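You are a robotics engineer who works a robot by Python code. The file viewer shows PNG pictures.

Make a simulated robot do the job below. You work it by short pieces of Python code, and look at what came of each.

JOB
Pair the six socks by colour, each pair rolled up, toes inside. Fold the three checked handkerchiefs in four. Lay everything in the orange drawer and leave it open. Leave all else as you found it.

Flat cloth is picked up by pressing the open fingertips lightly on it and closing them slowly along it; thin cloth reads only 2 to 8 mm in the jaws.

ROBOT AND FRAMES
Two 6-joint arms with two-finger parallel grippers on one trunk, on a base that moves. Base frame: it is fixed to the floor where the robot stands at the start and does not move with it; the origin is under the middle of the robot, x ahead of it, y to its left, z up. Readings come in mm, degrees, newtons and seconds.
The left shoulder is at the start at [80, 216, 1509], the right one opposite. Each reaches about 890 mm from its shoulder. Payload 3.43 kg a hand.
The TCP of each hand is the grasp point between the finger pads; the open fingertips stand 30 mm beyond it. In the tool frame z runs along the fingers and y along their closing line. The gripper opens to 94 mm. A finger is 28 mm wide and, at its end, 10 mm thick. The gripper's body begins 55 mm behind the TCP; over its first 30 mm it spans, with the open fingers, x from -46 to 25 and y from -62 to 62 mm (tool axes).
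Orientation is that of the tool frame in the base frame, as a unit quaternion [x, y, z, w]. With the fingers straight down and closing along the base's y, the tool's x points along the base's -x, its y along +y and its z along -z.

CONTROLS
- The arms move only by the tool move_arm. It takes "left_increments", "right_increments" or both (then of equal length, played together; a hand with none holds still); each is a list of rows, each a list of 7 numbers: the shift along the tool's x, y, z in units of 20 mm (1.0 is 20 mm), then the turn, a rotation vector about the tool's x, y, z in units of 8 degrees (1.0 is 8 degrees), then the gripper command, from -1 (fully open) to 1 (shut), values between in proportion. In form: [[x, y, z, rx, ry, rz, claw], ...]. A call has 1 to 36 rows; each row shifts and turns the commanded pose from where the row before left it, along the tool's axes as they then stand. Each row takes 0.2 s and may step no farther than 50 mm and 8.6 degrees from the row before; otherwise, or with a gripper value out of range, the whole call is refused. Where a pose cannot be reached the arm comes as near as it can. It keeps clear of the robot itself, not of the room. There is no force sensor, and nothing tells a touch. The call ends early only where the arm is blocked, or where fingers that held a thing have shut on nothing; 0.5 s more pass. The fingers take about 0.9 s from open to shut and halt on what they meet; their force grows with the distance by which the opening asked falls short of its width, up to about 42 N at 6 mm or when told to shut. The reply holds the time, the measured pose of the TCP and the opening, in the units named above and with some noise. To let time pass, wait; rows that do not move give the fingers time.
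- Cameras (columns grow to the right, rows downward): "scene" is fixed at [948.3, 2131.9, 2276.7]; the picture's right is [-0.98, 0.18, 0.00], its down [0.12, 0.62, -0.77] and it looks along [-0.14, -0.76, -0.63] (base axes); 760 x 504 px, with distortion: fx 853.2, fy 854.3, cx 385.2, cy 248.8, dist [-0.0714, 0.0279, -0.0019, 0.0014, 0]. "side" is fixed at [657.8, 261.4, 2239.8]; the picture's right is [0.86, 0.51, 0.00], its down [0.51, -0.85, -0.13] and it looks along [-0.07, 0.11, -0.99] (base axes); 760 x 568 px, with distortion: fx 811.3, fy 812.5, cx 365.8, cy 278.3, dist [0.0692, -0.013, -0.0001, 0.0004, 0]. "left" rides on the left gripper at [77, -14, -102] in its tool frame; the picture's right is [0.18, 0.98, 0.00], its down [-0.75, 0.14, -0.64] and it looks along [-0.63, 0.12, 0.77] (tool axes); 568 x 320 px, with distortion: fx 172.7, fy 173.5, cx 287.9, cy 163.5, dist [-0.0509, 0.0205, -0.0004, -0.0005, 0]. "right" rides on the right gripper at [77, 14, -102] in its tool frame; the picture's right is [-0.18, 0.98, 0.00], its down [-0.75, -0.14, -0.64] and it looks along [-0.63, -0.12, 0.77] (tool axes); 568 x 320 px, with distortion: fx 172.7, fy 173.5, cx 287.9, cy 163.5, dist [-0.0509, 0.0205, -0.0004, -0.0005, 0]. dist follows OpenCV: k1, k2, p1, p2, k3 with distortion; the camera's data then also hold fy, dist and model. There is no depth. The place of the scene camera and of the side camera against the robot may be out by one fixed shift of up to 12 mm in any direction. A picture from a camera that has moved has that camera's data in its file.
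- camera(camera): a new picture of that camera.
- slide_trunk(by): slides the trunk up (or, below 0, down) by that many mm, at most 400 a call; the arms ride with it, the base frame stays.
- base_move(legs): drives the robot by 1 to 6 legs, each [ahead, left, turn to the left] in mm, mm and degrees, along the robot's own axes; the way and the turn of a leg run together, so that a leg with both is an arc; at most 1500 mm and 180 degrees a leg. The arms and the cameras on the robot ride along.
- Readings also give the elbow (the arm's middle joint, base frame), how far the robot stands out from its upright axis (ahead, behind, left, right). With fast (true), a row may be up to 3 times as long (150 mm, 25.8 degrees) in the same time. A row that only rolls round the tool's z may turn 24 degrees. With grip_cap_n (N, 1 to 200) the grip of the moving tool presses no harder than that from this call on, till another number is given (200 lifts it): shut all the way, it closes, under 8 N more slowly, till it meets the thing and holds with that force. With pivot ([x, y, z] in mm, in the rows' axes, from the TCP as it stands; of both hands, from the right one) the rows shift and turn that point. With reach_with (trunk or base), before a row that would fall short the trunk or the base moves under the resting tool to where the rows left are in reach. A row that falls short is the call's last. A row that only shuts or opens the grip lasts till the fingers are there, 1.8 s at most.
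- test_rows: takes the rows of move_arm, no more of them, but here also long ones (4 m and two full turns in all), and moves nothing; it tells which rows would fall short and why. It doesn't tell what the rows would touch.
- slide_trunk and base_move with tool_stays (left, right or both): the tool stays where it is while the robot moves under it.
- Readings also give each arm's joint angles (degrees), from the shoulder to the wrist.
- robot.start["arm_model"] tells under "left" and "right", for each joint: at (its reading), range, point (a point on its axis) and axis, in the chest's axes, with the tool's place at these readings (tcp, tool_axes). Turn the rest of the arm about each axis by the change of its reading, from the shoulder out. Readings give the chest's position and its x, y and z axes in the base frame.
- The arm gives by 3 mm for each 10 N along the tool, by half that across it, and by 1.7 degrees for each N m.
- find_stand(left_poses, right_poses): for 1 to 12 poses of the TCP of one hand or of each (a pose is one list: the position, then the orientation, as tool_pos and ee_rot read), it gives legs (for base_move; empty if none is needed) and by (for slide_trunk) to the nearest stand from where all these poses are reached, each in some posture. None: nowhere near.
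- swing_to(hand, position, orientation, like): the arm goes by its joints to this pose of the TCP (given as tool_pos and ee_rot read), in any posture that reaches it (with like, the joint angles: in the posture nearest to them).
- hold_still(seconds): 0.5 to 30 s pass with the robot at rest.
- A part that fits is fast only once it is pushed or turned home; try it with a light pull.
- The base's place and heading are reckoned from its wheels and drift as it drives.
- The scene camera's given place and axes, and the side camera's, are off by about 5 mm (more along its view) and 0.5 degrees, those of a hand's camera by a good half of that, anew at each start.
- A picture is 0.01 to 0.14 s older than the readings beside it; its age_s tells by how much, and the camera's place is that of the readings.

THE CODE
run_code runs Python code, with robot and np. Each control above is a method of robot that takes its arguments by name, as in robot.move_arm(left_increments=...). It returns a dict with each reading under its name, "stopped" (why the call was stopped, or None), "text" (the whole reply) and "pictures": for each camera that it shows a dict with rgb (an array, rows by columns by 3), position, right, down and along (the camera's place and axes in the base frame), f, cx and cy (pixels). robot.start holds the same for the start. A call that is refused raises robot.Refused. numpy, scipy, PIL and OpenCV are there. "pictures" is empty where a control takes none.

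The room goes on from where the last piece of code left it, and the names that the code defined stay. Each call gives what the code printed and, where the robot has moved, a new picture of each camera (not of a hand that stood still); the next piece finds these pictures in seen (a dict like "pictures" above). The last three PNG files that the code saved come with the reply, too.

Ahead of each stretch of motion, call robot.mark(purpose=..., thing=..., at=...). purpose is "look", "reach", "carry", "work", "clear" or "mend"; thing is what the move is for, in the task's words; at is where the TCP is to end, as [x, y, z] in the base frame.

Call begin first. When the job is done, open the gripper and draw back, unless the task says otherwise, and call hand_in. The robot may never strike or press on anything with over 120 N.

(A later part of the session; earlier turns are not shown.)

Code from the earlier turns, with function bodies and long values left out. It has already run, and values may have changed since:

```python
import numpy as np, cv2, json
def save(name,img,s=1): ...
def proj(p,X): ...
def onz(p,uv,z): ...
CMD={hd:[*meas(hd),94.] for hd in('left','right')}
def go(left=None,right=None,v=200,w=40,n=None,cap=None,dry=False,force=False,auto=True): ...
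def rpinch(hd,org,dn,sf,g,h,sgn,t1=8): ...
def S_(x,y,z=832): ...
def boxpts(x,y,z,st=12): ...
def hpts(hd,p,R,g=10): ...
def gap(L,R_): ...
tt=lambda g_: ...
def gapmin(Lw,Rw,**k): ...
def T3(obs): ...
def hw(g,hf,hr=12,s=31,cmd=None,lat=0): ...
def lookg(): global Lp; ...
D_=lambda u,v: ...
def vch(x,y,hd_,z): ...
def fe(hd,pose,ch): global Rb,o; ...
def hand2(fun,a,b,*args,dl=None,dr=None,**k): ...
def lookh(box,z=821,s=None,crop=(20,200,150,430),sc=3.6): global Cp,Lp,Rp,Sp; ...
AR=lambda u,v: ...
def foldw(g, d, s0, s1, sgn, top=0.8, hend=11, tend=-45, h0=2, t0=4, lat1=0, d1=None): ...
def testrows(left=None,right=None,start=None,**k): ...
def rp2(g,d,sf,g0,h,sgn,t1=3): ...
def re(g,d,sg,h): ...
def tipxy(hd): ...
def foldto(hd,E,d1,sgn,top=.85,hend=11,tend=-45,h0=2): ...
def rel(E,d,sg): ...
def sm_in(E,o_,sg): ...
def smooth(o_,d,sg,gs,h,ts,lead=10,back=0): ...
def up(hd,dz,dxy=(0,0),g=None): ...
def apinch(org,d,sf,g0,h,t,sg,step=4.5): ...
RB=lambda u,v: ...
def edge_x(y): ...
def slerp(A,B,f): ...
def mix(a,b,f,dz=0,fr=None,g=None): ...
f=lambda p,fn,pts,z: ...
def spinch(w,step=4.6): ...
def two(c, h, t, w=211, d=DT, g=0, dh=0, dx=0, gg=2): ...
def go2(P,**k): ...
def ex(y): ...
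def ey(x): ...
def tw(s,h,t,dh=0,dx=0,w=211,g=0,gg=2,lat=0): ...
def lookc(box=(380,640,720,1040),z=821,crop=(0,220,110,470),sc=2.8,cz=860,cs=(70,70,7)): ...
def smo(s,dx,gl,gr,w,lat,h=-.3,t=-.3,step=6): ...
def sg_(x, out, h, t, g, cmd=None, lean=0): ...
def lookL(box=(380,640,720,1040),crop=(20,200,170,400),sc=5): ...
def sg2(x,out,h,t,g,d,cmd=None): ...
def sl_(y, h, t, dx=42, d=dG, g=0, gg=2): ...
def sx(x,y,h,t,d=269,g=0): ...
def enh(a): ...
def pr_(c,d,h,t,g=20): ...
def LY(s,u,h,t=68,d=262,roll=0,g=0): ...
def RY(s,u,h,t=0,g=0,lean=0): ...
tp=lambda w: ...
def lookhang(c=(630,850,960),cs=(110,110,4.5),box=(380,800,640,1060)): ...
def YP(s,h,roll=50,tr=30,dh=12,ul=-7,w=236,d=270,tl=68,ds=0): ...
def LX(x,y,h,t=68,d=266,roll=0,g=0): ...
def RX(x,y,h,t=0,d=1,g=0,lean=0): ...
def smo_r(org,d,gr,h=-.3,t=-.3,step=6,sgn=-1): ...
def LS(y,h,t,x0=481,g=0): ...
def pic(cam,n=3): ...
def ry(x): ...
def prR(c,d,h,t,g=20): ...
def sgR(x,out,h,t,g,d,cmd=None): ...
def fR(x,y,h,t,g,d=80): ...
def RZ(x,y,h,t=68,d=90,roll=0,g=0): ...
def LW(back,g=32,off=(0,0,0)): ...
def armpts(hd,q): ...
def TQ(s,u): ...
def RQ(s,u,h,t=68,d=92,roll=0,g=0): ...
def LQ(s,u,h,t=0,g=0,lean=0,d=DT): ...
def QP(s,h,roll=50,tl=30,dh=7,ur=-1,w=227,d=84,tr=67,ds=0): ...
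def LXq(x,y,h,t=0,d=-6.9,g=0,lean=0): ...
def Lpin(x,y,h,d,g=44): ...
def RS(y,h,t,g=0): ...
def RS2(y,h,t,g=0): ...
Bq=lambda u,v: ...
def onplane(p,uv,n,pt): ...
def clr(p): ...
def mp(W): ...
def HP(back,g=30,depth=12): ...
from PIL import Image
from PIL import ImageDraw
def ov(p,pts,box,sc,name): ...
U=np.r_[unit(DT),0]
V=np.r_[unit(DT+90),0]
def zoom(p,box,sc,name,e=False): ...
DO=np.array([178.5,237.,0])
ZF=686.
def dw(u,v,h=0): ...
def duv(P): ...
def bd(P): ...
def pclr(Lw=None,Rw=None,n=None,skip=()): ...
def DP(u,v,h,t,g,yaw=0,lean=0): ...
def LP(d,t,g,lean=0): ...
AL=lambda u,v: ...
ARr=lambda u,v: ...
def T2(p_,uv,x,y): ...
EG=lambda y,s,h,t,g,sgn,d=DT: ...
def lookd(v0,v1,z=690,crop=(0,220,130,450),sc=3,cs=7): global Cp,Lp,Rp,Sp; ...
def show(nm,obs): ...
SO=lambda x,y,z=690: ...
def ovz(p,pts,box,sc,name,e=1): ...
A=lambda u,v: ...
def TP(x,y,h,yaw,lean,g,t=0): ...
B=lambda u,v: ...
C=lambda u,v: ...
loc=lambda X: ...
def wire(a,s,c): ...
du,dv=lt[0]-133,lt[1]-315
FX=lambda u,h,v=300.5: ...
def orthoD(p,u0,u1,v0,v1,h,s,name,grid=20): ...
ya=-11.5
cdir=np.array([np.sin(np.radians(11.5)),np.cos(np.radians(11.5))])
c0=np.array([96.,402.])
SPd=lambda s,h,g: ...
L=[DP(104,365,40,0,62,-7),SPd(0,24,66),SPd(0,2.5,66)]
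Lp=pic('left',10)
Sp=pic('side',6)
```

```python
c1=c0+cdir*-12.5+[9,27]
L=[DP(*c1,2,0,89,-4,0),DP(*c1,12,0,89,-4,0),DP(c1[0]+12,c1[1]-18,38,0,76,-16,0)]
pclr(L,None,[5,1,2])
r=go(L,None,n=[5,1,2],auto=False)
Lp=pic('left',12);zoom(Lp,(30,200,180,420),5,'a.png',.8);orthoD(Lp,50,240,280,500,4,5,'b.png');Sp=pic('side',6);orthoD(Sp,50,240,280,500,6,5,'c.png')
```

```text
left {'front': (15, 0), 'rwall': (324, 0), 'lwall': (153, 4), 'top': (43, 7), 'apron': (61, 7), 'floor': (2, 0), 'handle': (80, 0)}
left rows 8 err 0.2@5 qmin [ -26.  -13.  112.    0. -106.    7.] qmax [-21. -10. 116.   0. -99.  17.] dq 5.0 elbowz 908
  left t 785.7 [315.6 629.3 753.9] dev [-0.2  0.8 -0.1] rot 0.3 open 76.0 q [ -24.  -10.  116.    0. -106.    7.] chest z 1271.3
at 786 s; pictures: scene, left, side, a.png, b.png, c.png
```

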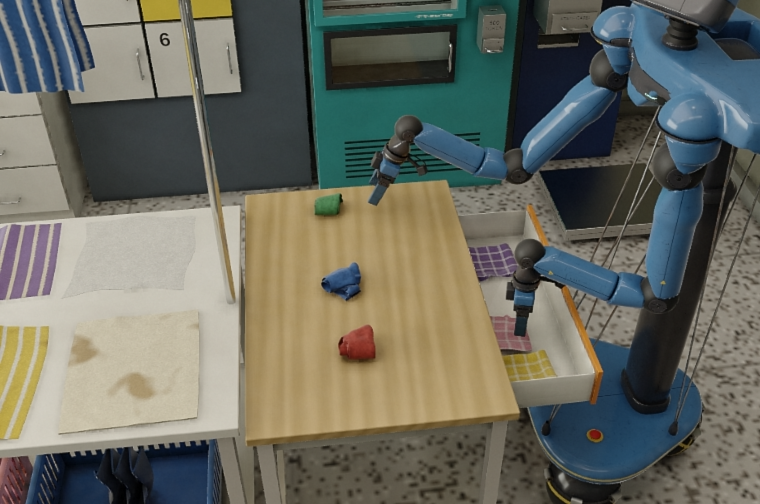

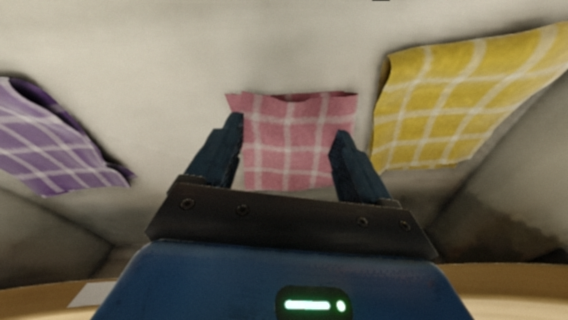

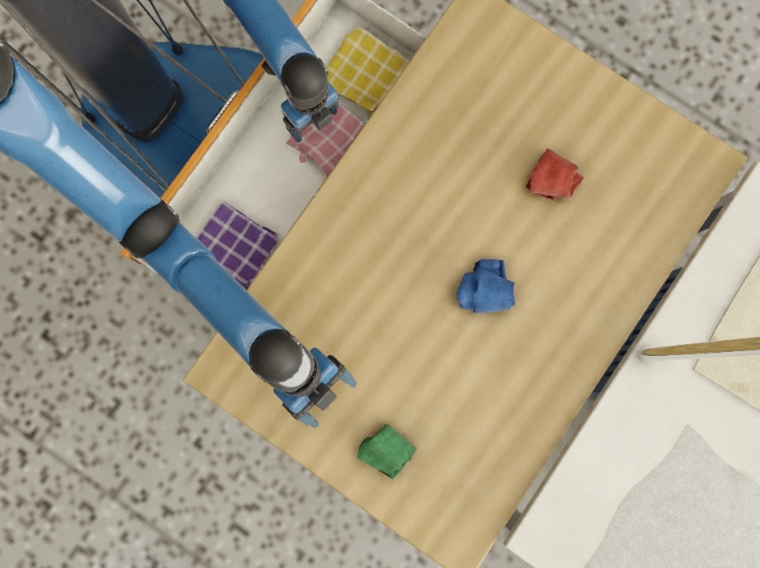

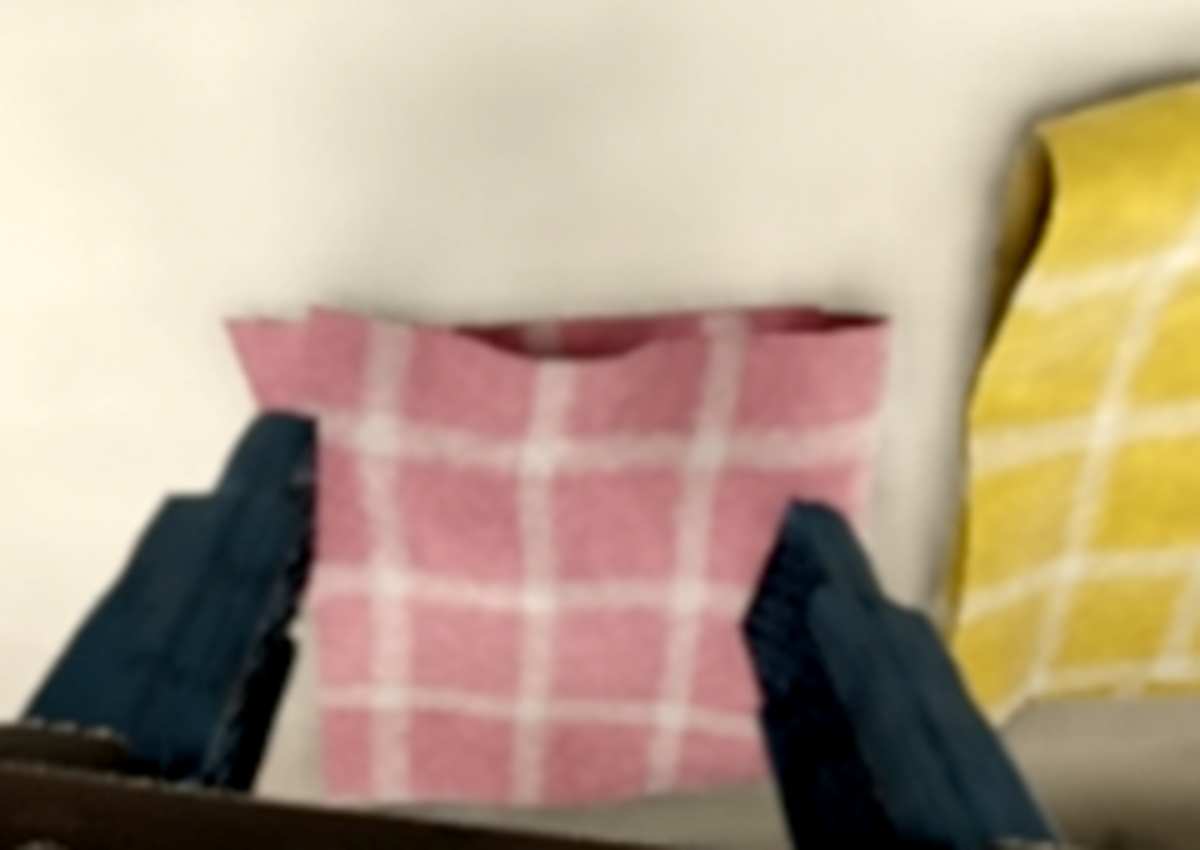

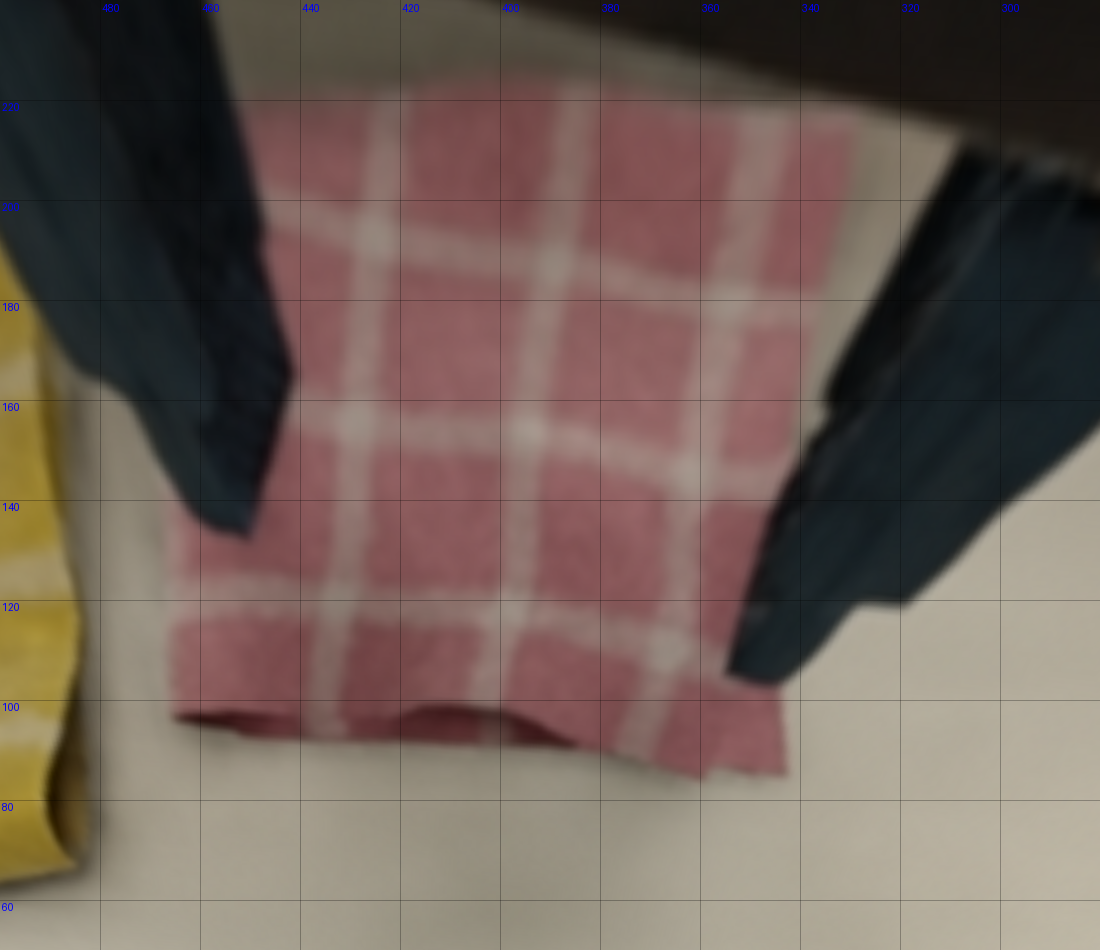

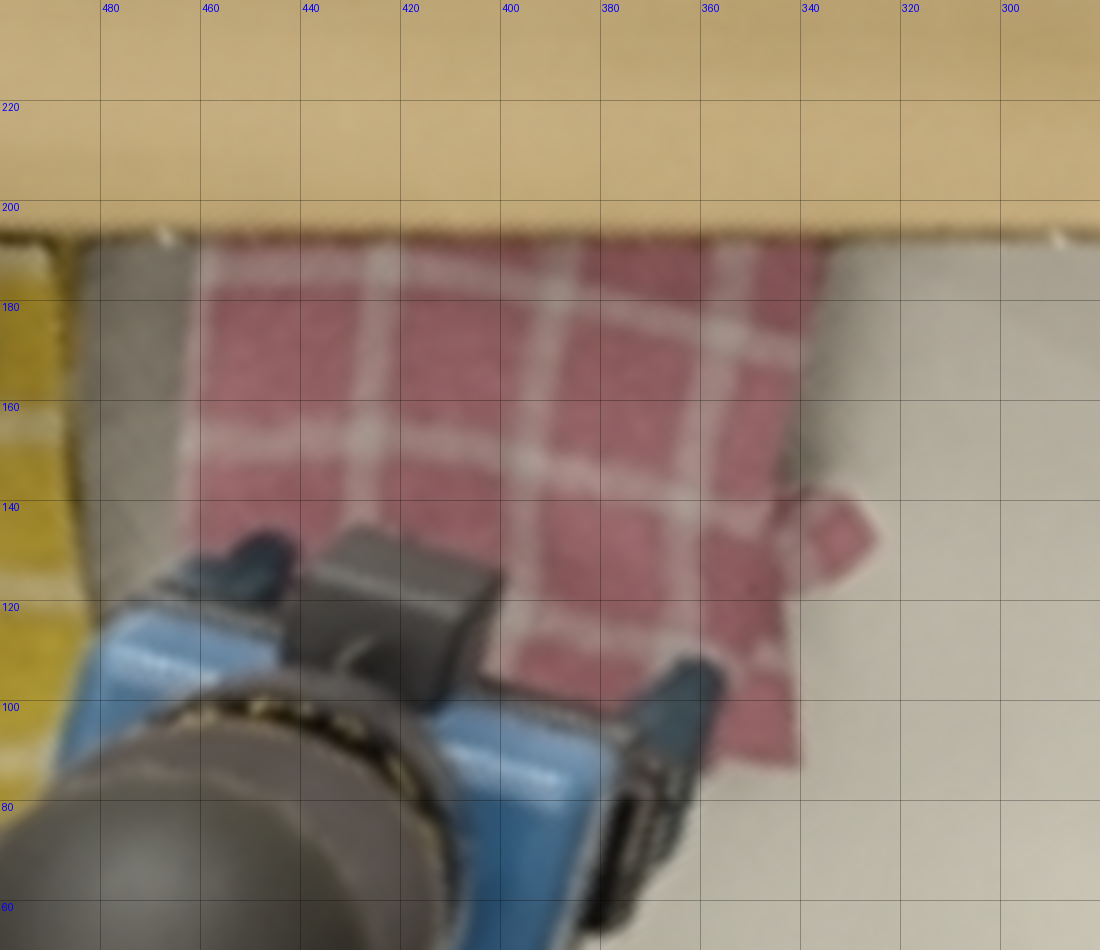

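```python
def SP2(pull,pin,h,dh=2.6):
    a,b=np.array(pull,float),np.array(pin,float);d=b-a;D_=np.linalg.norm(d);ang=np.degrees(np.arctan2(d[1],d[0]))
    return DP(*((a+b)/2),h,np.degrees(np.arcsin(dh/D_)),D_-10,ang-90,0)
pin=(171,337.5)
L=[DP(130,355,36,2,48,-48),SP2((131,326),pin,24),SP2((131,326),pin,1.2)]
pclr(L,None,[4,4,3]);testrows(L+[SP2((104,326.5),pin,1.2)],None,n=[4,4,3,4])
w=L[-1];P=np.vstack([boxpts((-25,25),(-62,62),(-85,-55)),boxpts((-28,28),(-57,57),(-130,-85)),boxpts((-48,-25),(-22,22),(-120,-70))])@w[1].T+w[0];print({k:round(v,1) for k,v in bd(P).items()})
for k in[(0,2)]:pass
print('table edge by hand cam',duv([onz(Lp,(110,283),820),onz(Lp,(480,262),820)]).round(1))
zoom(Lp,(240,320,0,568),2.4,'a.png',.6)
```

```text
left {'front': (51, 0), 'rwall': (267, 7), 'lwall': (174, 0), 'top': (0, 7), 'apron': (18, 7), 'floor': (0, 11), 'handle': (103, 1)}
16 every row is in reach
{'front': np.float64(78.0), 'rwall': np.float64(277.9), 'lwall': np.float64(261.6), 'top': np.float64(8.2), 'apron': np.float64(23.7), 'floor': np.float64(82.2), 'handle': np.float64(106.2)}
table edge by hand cam [[150.5 284.9 134. ]
 [138.1 492.5 134. ]]
at 786 s; pictures: scene, side, a.png
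```

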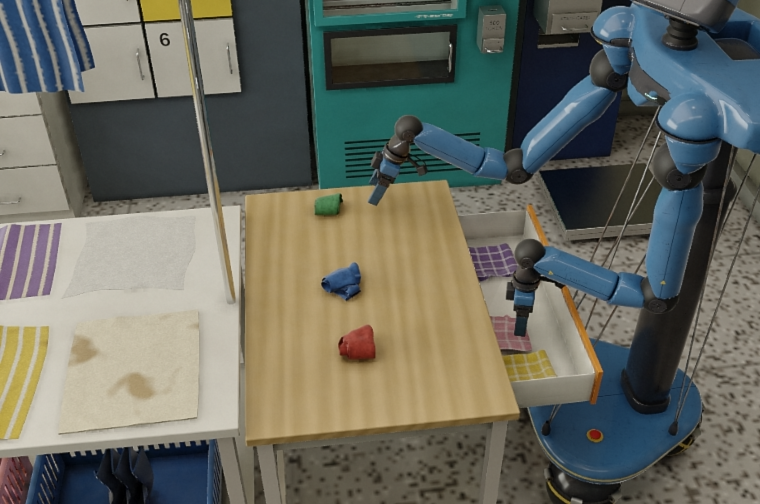

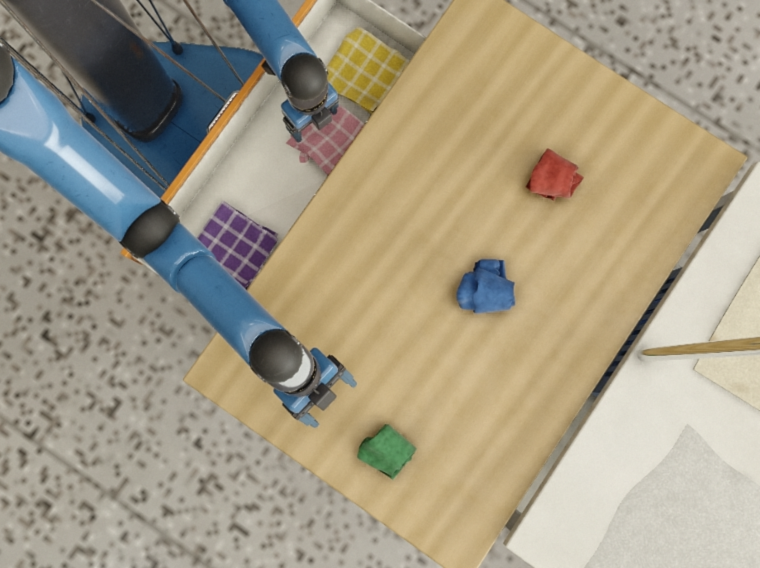

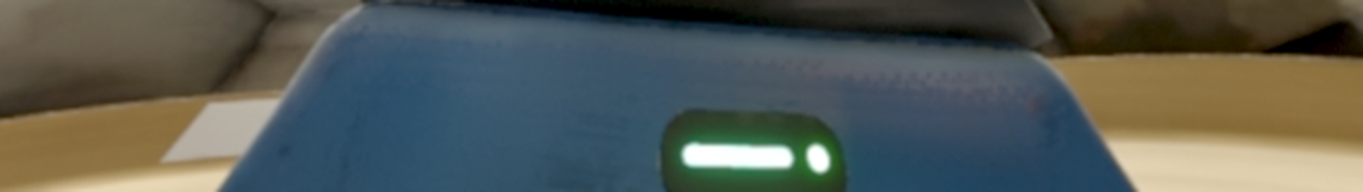

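```python
h1=SP2((131,326),pin,26);h1=(h1[0]-U*9,h1[1],h1[2])
L=[DP(126,355,36,2,46,-46),h1,SP2((131,326),pin,12)]
robot.mark(purpose='mend',thing='stray corner of the pink handkerchief',at=SP2((131,326),pin,1.2)[0].round().tolist())
r=go(L,None,n=[4,4,2],auto=False);print(r['stopped'])
Lp=pic('left',12);zoom(Lp,(30,200,180,420),5,'a.png',.8);orthoD(Lp,50,240,260,460,3,5,'b.png');Cp=pic('scene',6);zoom(Cp,(220,380,440,600),7,'c.png',1)
```

```text
left rows 10 err 0.2@4 qmin [ -34.   -9.  103.   -3. -106.  -42.] qmax [-25.  -2. 115.  -1. -99.   1.] dq 7.0 elbowz 907
  left t 788.0 [346.3 559.9 727.6] dev [-0.2  0.8 -0.3] rot 0.3 open 31.3 q [-33.  -2. 103.  -2. -99. -42.] chest z 1271.3
None
at 788 s; pictures: scene, left, side, a.png, b.png, c.png
```

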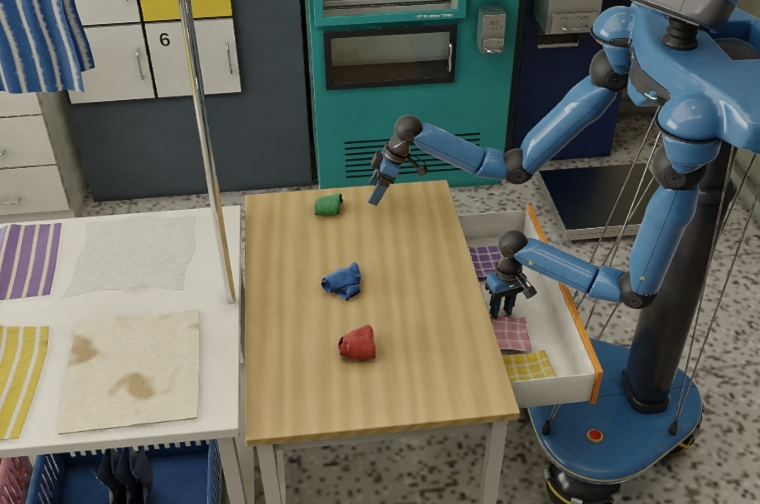

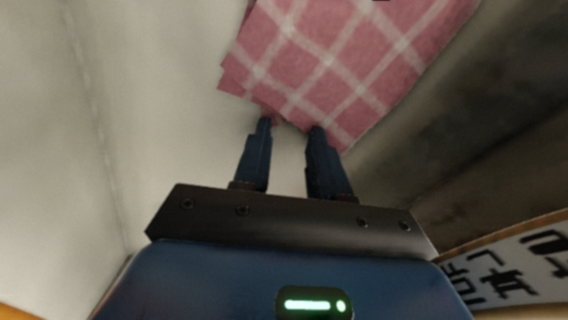

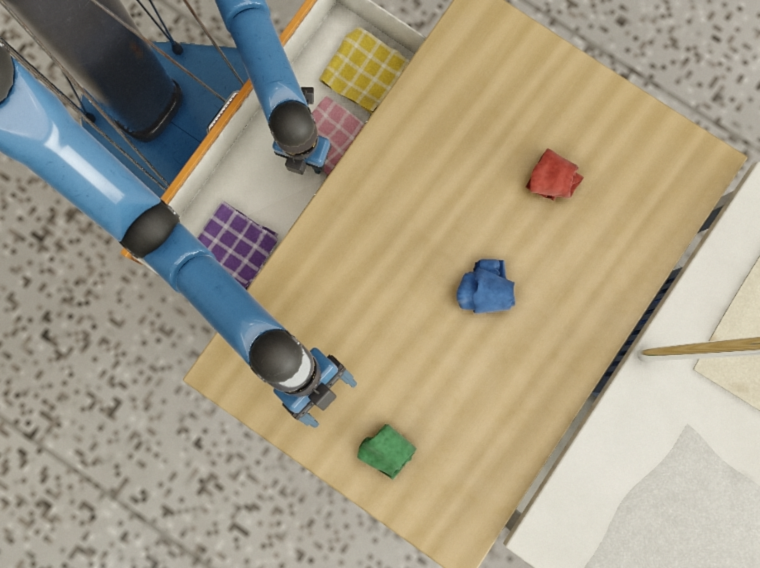

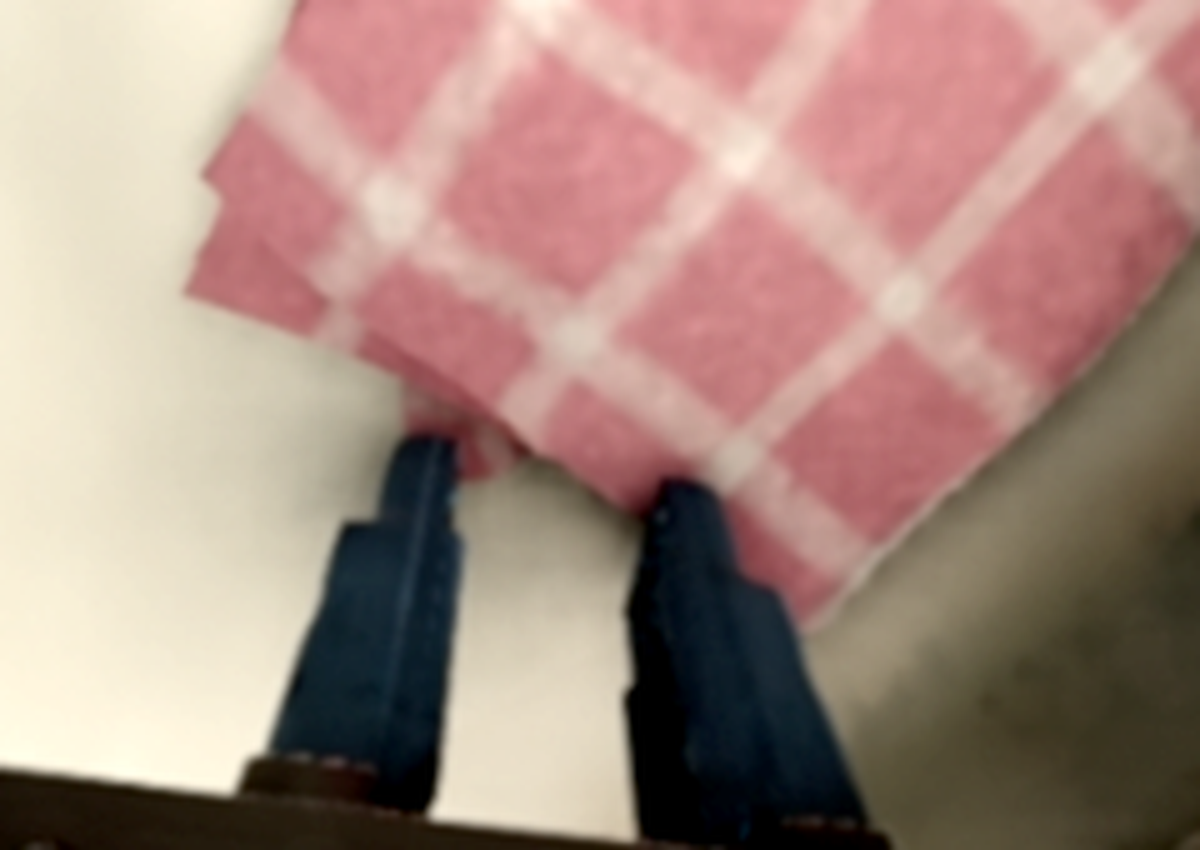

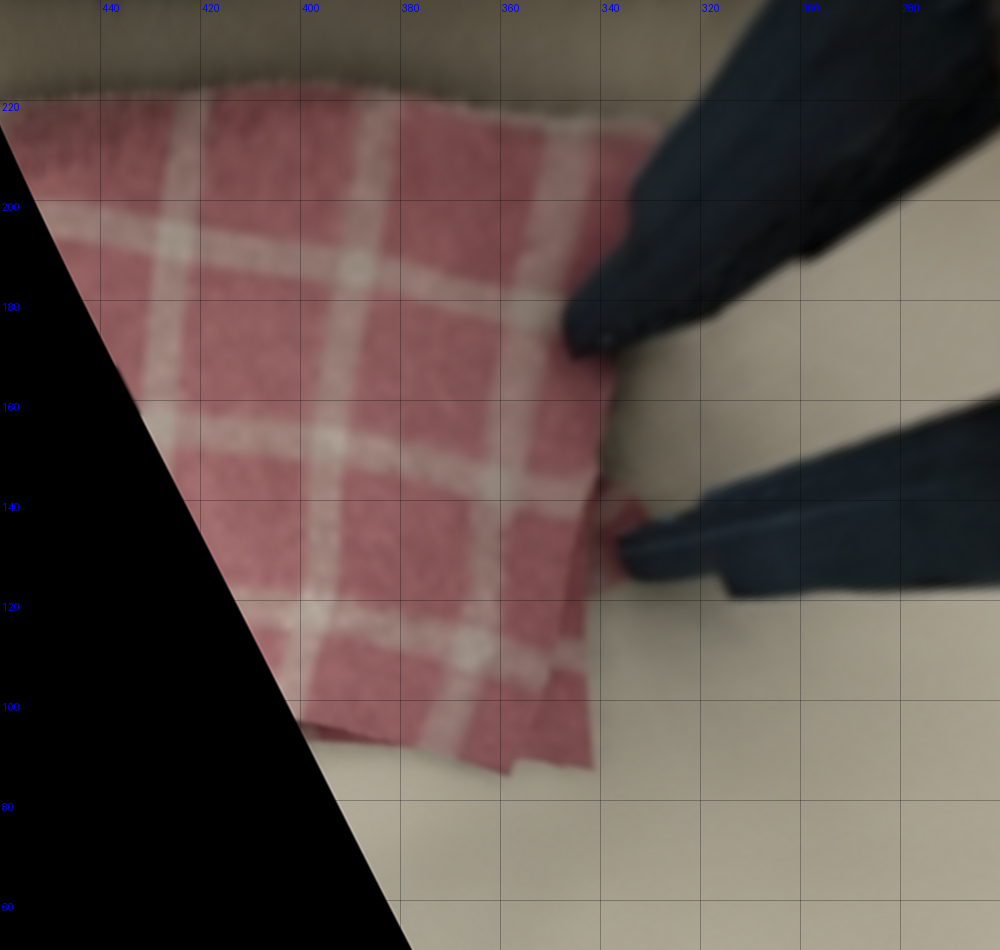

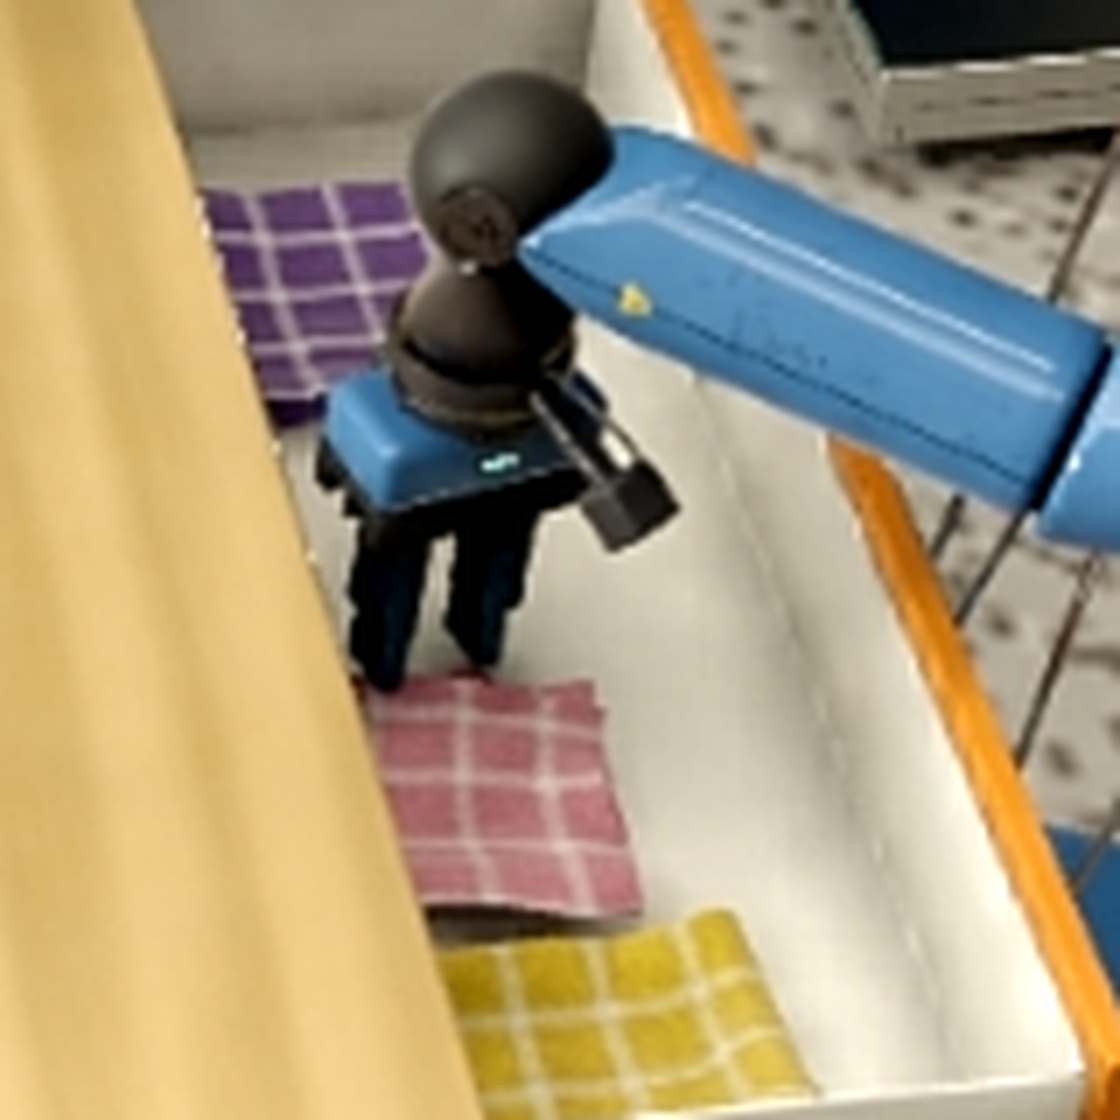

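```python
pin=(171,339)
r=go(left=[SP2((131,325.5),pin,1.0)],n=[2],auto=False)
r=go(left=[SP2((118,325.5),pin,1.0),SP2((104,325),pin,1.0)],n=[3,3],auto=False)
Lp=pic('left',12);zoom(Lp,(30,200,180,420),5,'a.png',.8);orthoD(Lp,50,240,260,460,3,5,'b.png')
```

```text
left rows 2 err 0.1@0 qmin [-33.  -2. 101.  -3. -98. -41.] qmax [-33.  -2. 102.  -3. -97. -39.] dq 1.0 elbowz 908
  left t 788.7 [346.8 560.6 719. ] dev [0.2 1.1 2.1] rot 0.2 open 31.3 q [-33.  -2. 102.  -3. -97. -40.] chest z 1271.4
left rows 6 err 0.0@1 qmin [-34.  -3. 101.  -2. -98. -46.] qmax [-33.  -2. 103.  -2. -97. -41.] dq 1.0 elbowz 908
  left t 790.4 [334.8 560.8 718.9] dev [1.  0.4 1.9] rot 0.3 open 58.6 q [-33.  -3. 103.  -2. -98. -45.] chest z 1271.3
at 791 s; pictures: scene, left, side, a.png, b.png
```

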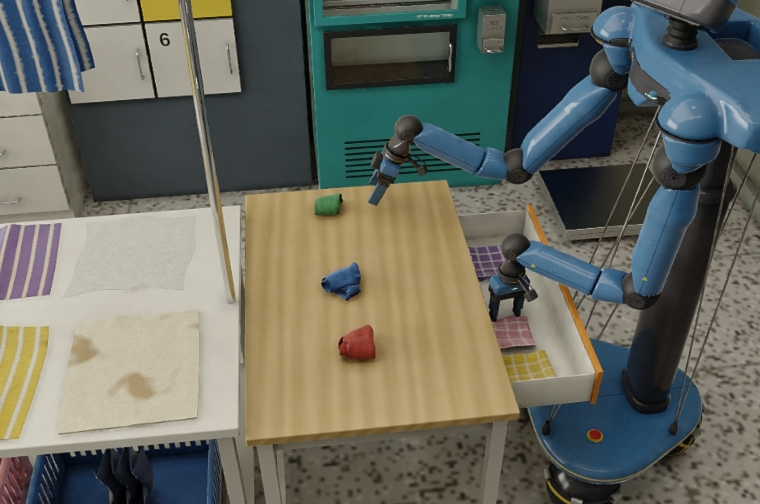

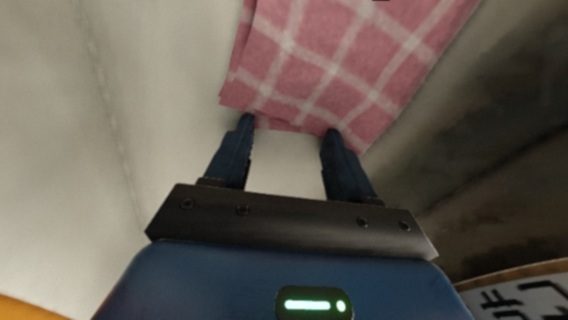

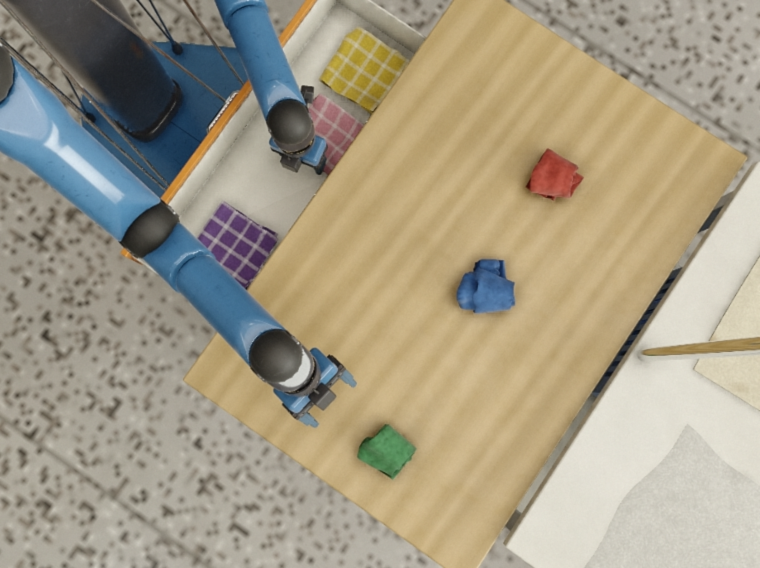

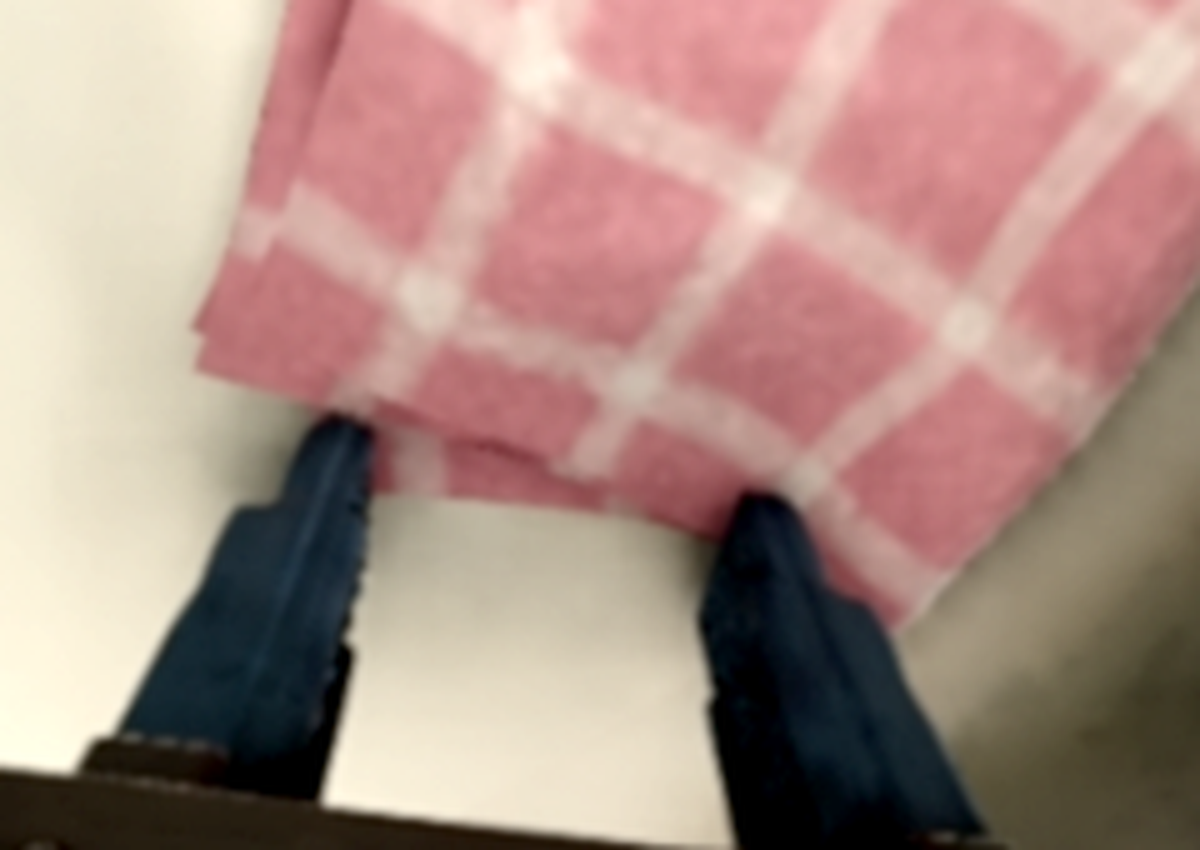

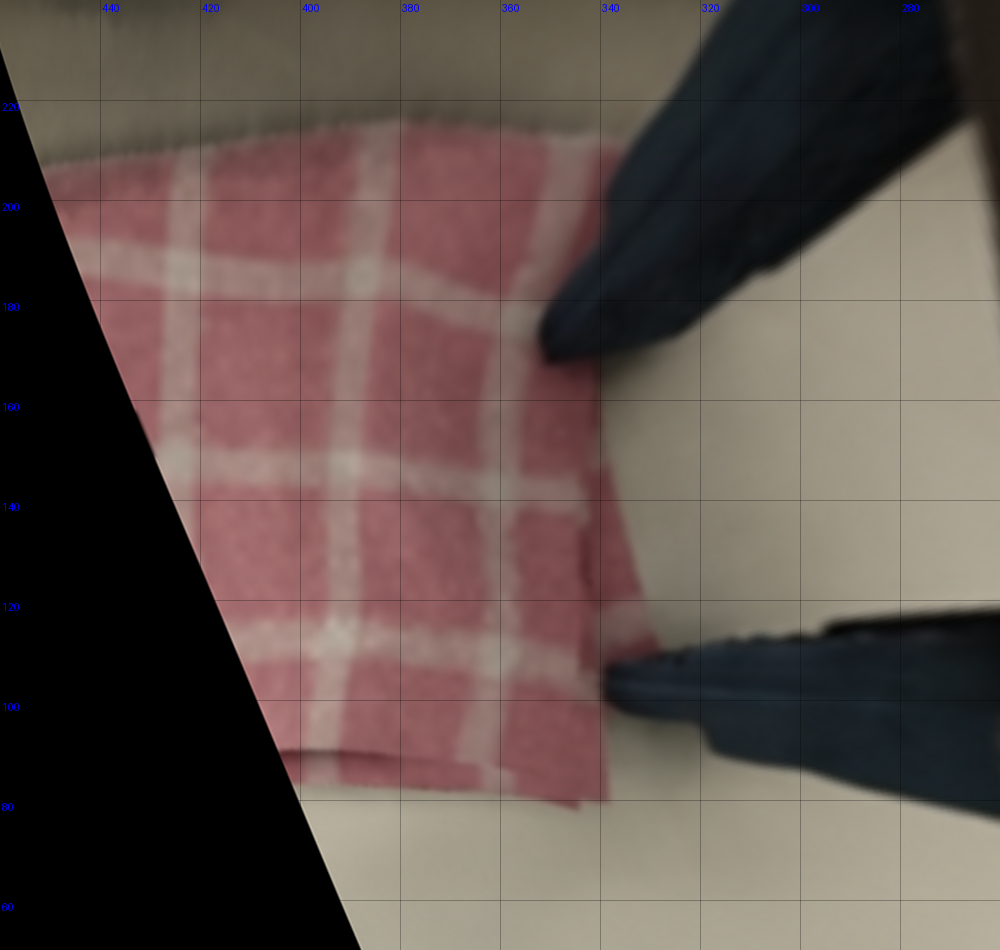

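```python
l0=tuple(CMD['left']);r0=tuple(CMD['right'])
LR=TP(672,731,48,0,24,92);RB=TP(688,466,52,28,34,92)
L=[up('left',22),DP(128,365,100,4,66,-55,5),DP(175,440,185,2,80,-20,18),TP(520,705,70,-3,24,90),LR]
Rw=[r0,mix(r0,RB,.15,4),mix(r0,RB,.45,8),mix(r0,RB,.8,6),RB]
n=[2,4,5,4,4]
pclr(L,Rw,n);testrows(L,Rw,n=n);go(L,Rw,n=n,dry=True);print(gapmin(L,Rw,n=n))
```

```text
left {'front': (67, 2), 'rwall': (274, 0), 'lwall': (110, 18), 'top': (14, 2), 'apron': (32, 0), 'floor': (7, 0), 'handle': (101, 0)}
right {'front': (350, 2), 'rwall': (105, 4), 'lwall': (344, 19), 'top': (44, 19), 'apron': (147, 19), 'floor': (178, 19), 'handle': (417, 17)}
20 every row is in reach
left extra lean max 3.0 end 0.0
left rows 20 err 0.2@19 qmin [ -33.   -9.   84.   -2. -112.  -46.] qmax [ -0.  31. 139.   1. -91.   3.] dq 9.0 elbowz 907
right rows 20 err 0.3@10 qmin [-11.  29.  77.  -0. -93. -19.] qmax [  9.  34.  89.  11. -78.   0.] dq 2.0 elbowz 974
[285. 285. 291. 299. 304. 309. 311. 309. 303. 299. 291. 278. 250. 223. 207. 189. 169. 157. 152. 150.]
at 791 s; pictures: scene, side
```

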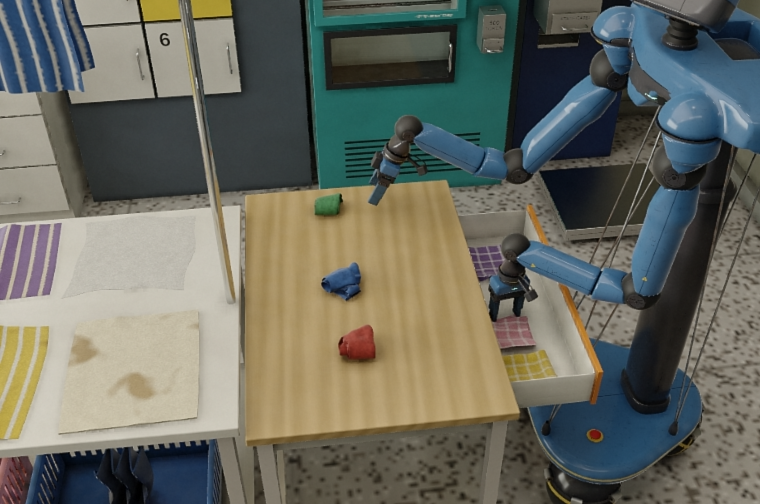

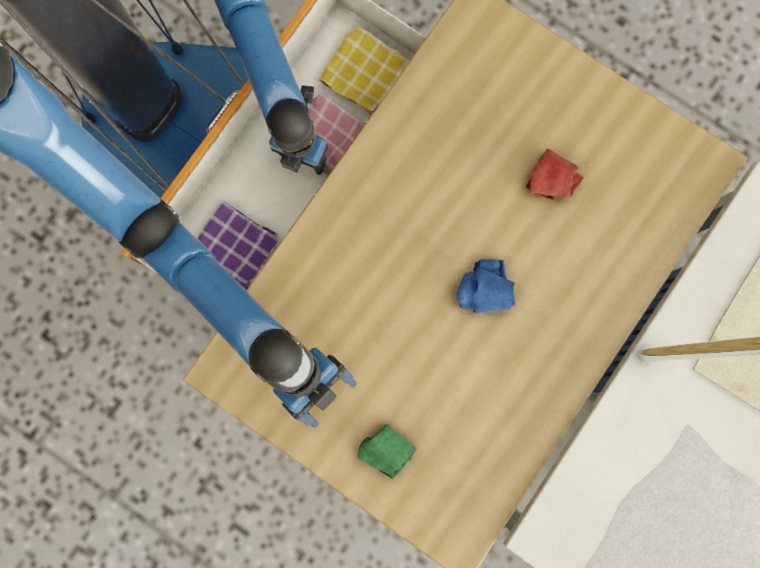

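```python
Gp=pic('right',12)
robot.mark(purpose='reach',thing='red and blue sock rolls',at=RB[0].round().tolist())
r=go(L,Rw,n=n);print(r['stopped'])
Lp=pic('left',12);Rp=pic('right',12);Sp=pic('side',8);Cp=pic('scene',6)
def tile(p,box,sc,g=.55):
    a,b,c,d=box;im=p['rgb'][a:b,c:d].astype(float);im=np.clip(im/np.percentile(im,90),0,1)**g*255
    return np.array(Image.fromarray(im.astype(np.uint8)).resize((int((d-c)*sc),int((b-a)*sc)),Image.BICUBIC))
save('a.png',np.vstack([tile(Lp,(100,200,220,360),7),tile(Rp,(100,200,210,350),7)]))
save('c.png',tile(Gp,(130,190,260,340),12,.45))
orthoD(Sp,-30,240,-10,650,5,2,'b.png')
```

```text
left extra lean max 3.0 end 0.0
left rows 20 err 0.2@19 qmin [ -33.   -9.   84.   -2. -112.  -46.] qmax [ -0.  31. 139.   1. -91.   3.] dq 9.0 elbowz 907
right rows 20 err 0.3@10 qmin [-11.  29.  77.  -0. -93. -19.] qmax [  9.  34.  89.  11. -78.   0.] dq 2.0 elbowz 974
  left t 795.1 [660.2 733.3 895.6] dev [0.4 2.3 0.2] rot 0.3 open 90.9 q [  0.  31.  85.  -1. -91.   2.] chest z 1271.3
  right t 795.1 [672.9 457.5 898. ] dev [-0.3 -0.6  1.1] rot 0.1 open 92.1 q [-11.  34.  77.  11. -79. -19.] chest z 1271.3
None
at 795 s; pictures: scene, right, left, side, a.png, c.png, b.png
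```

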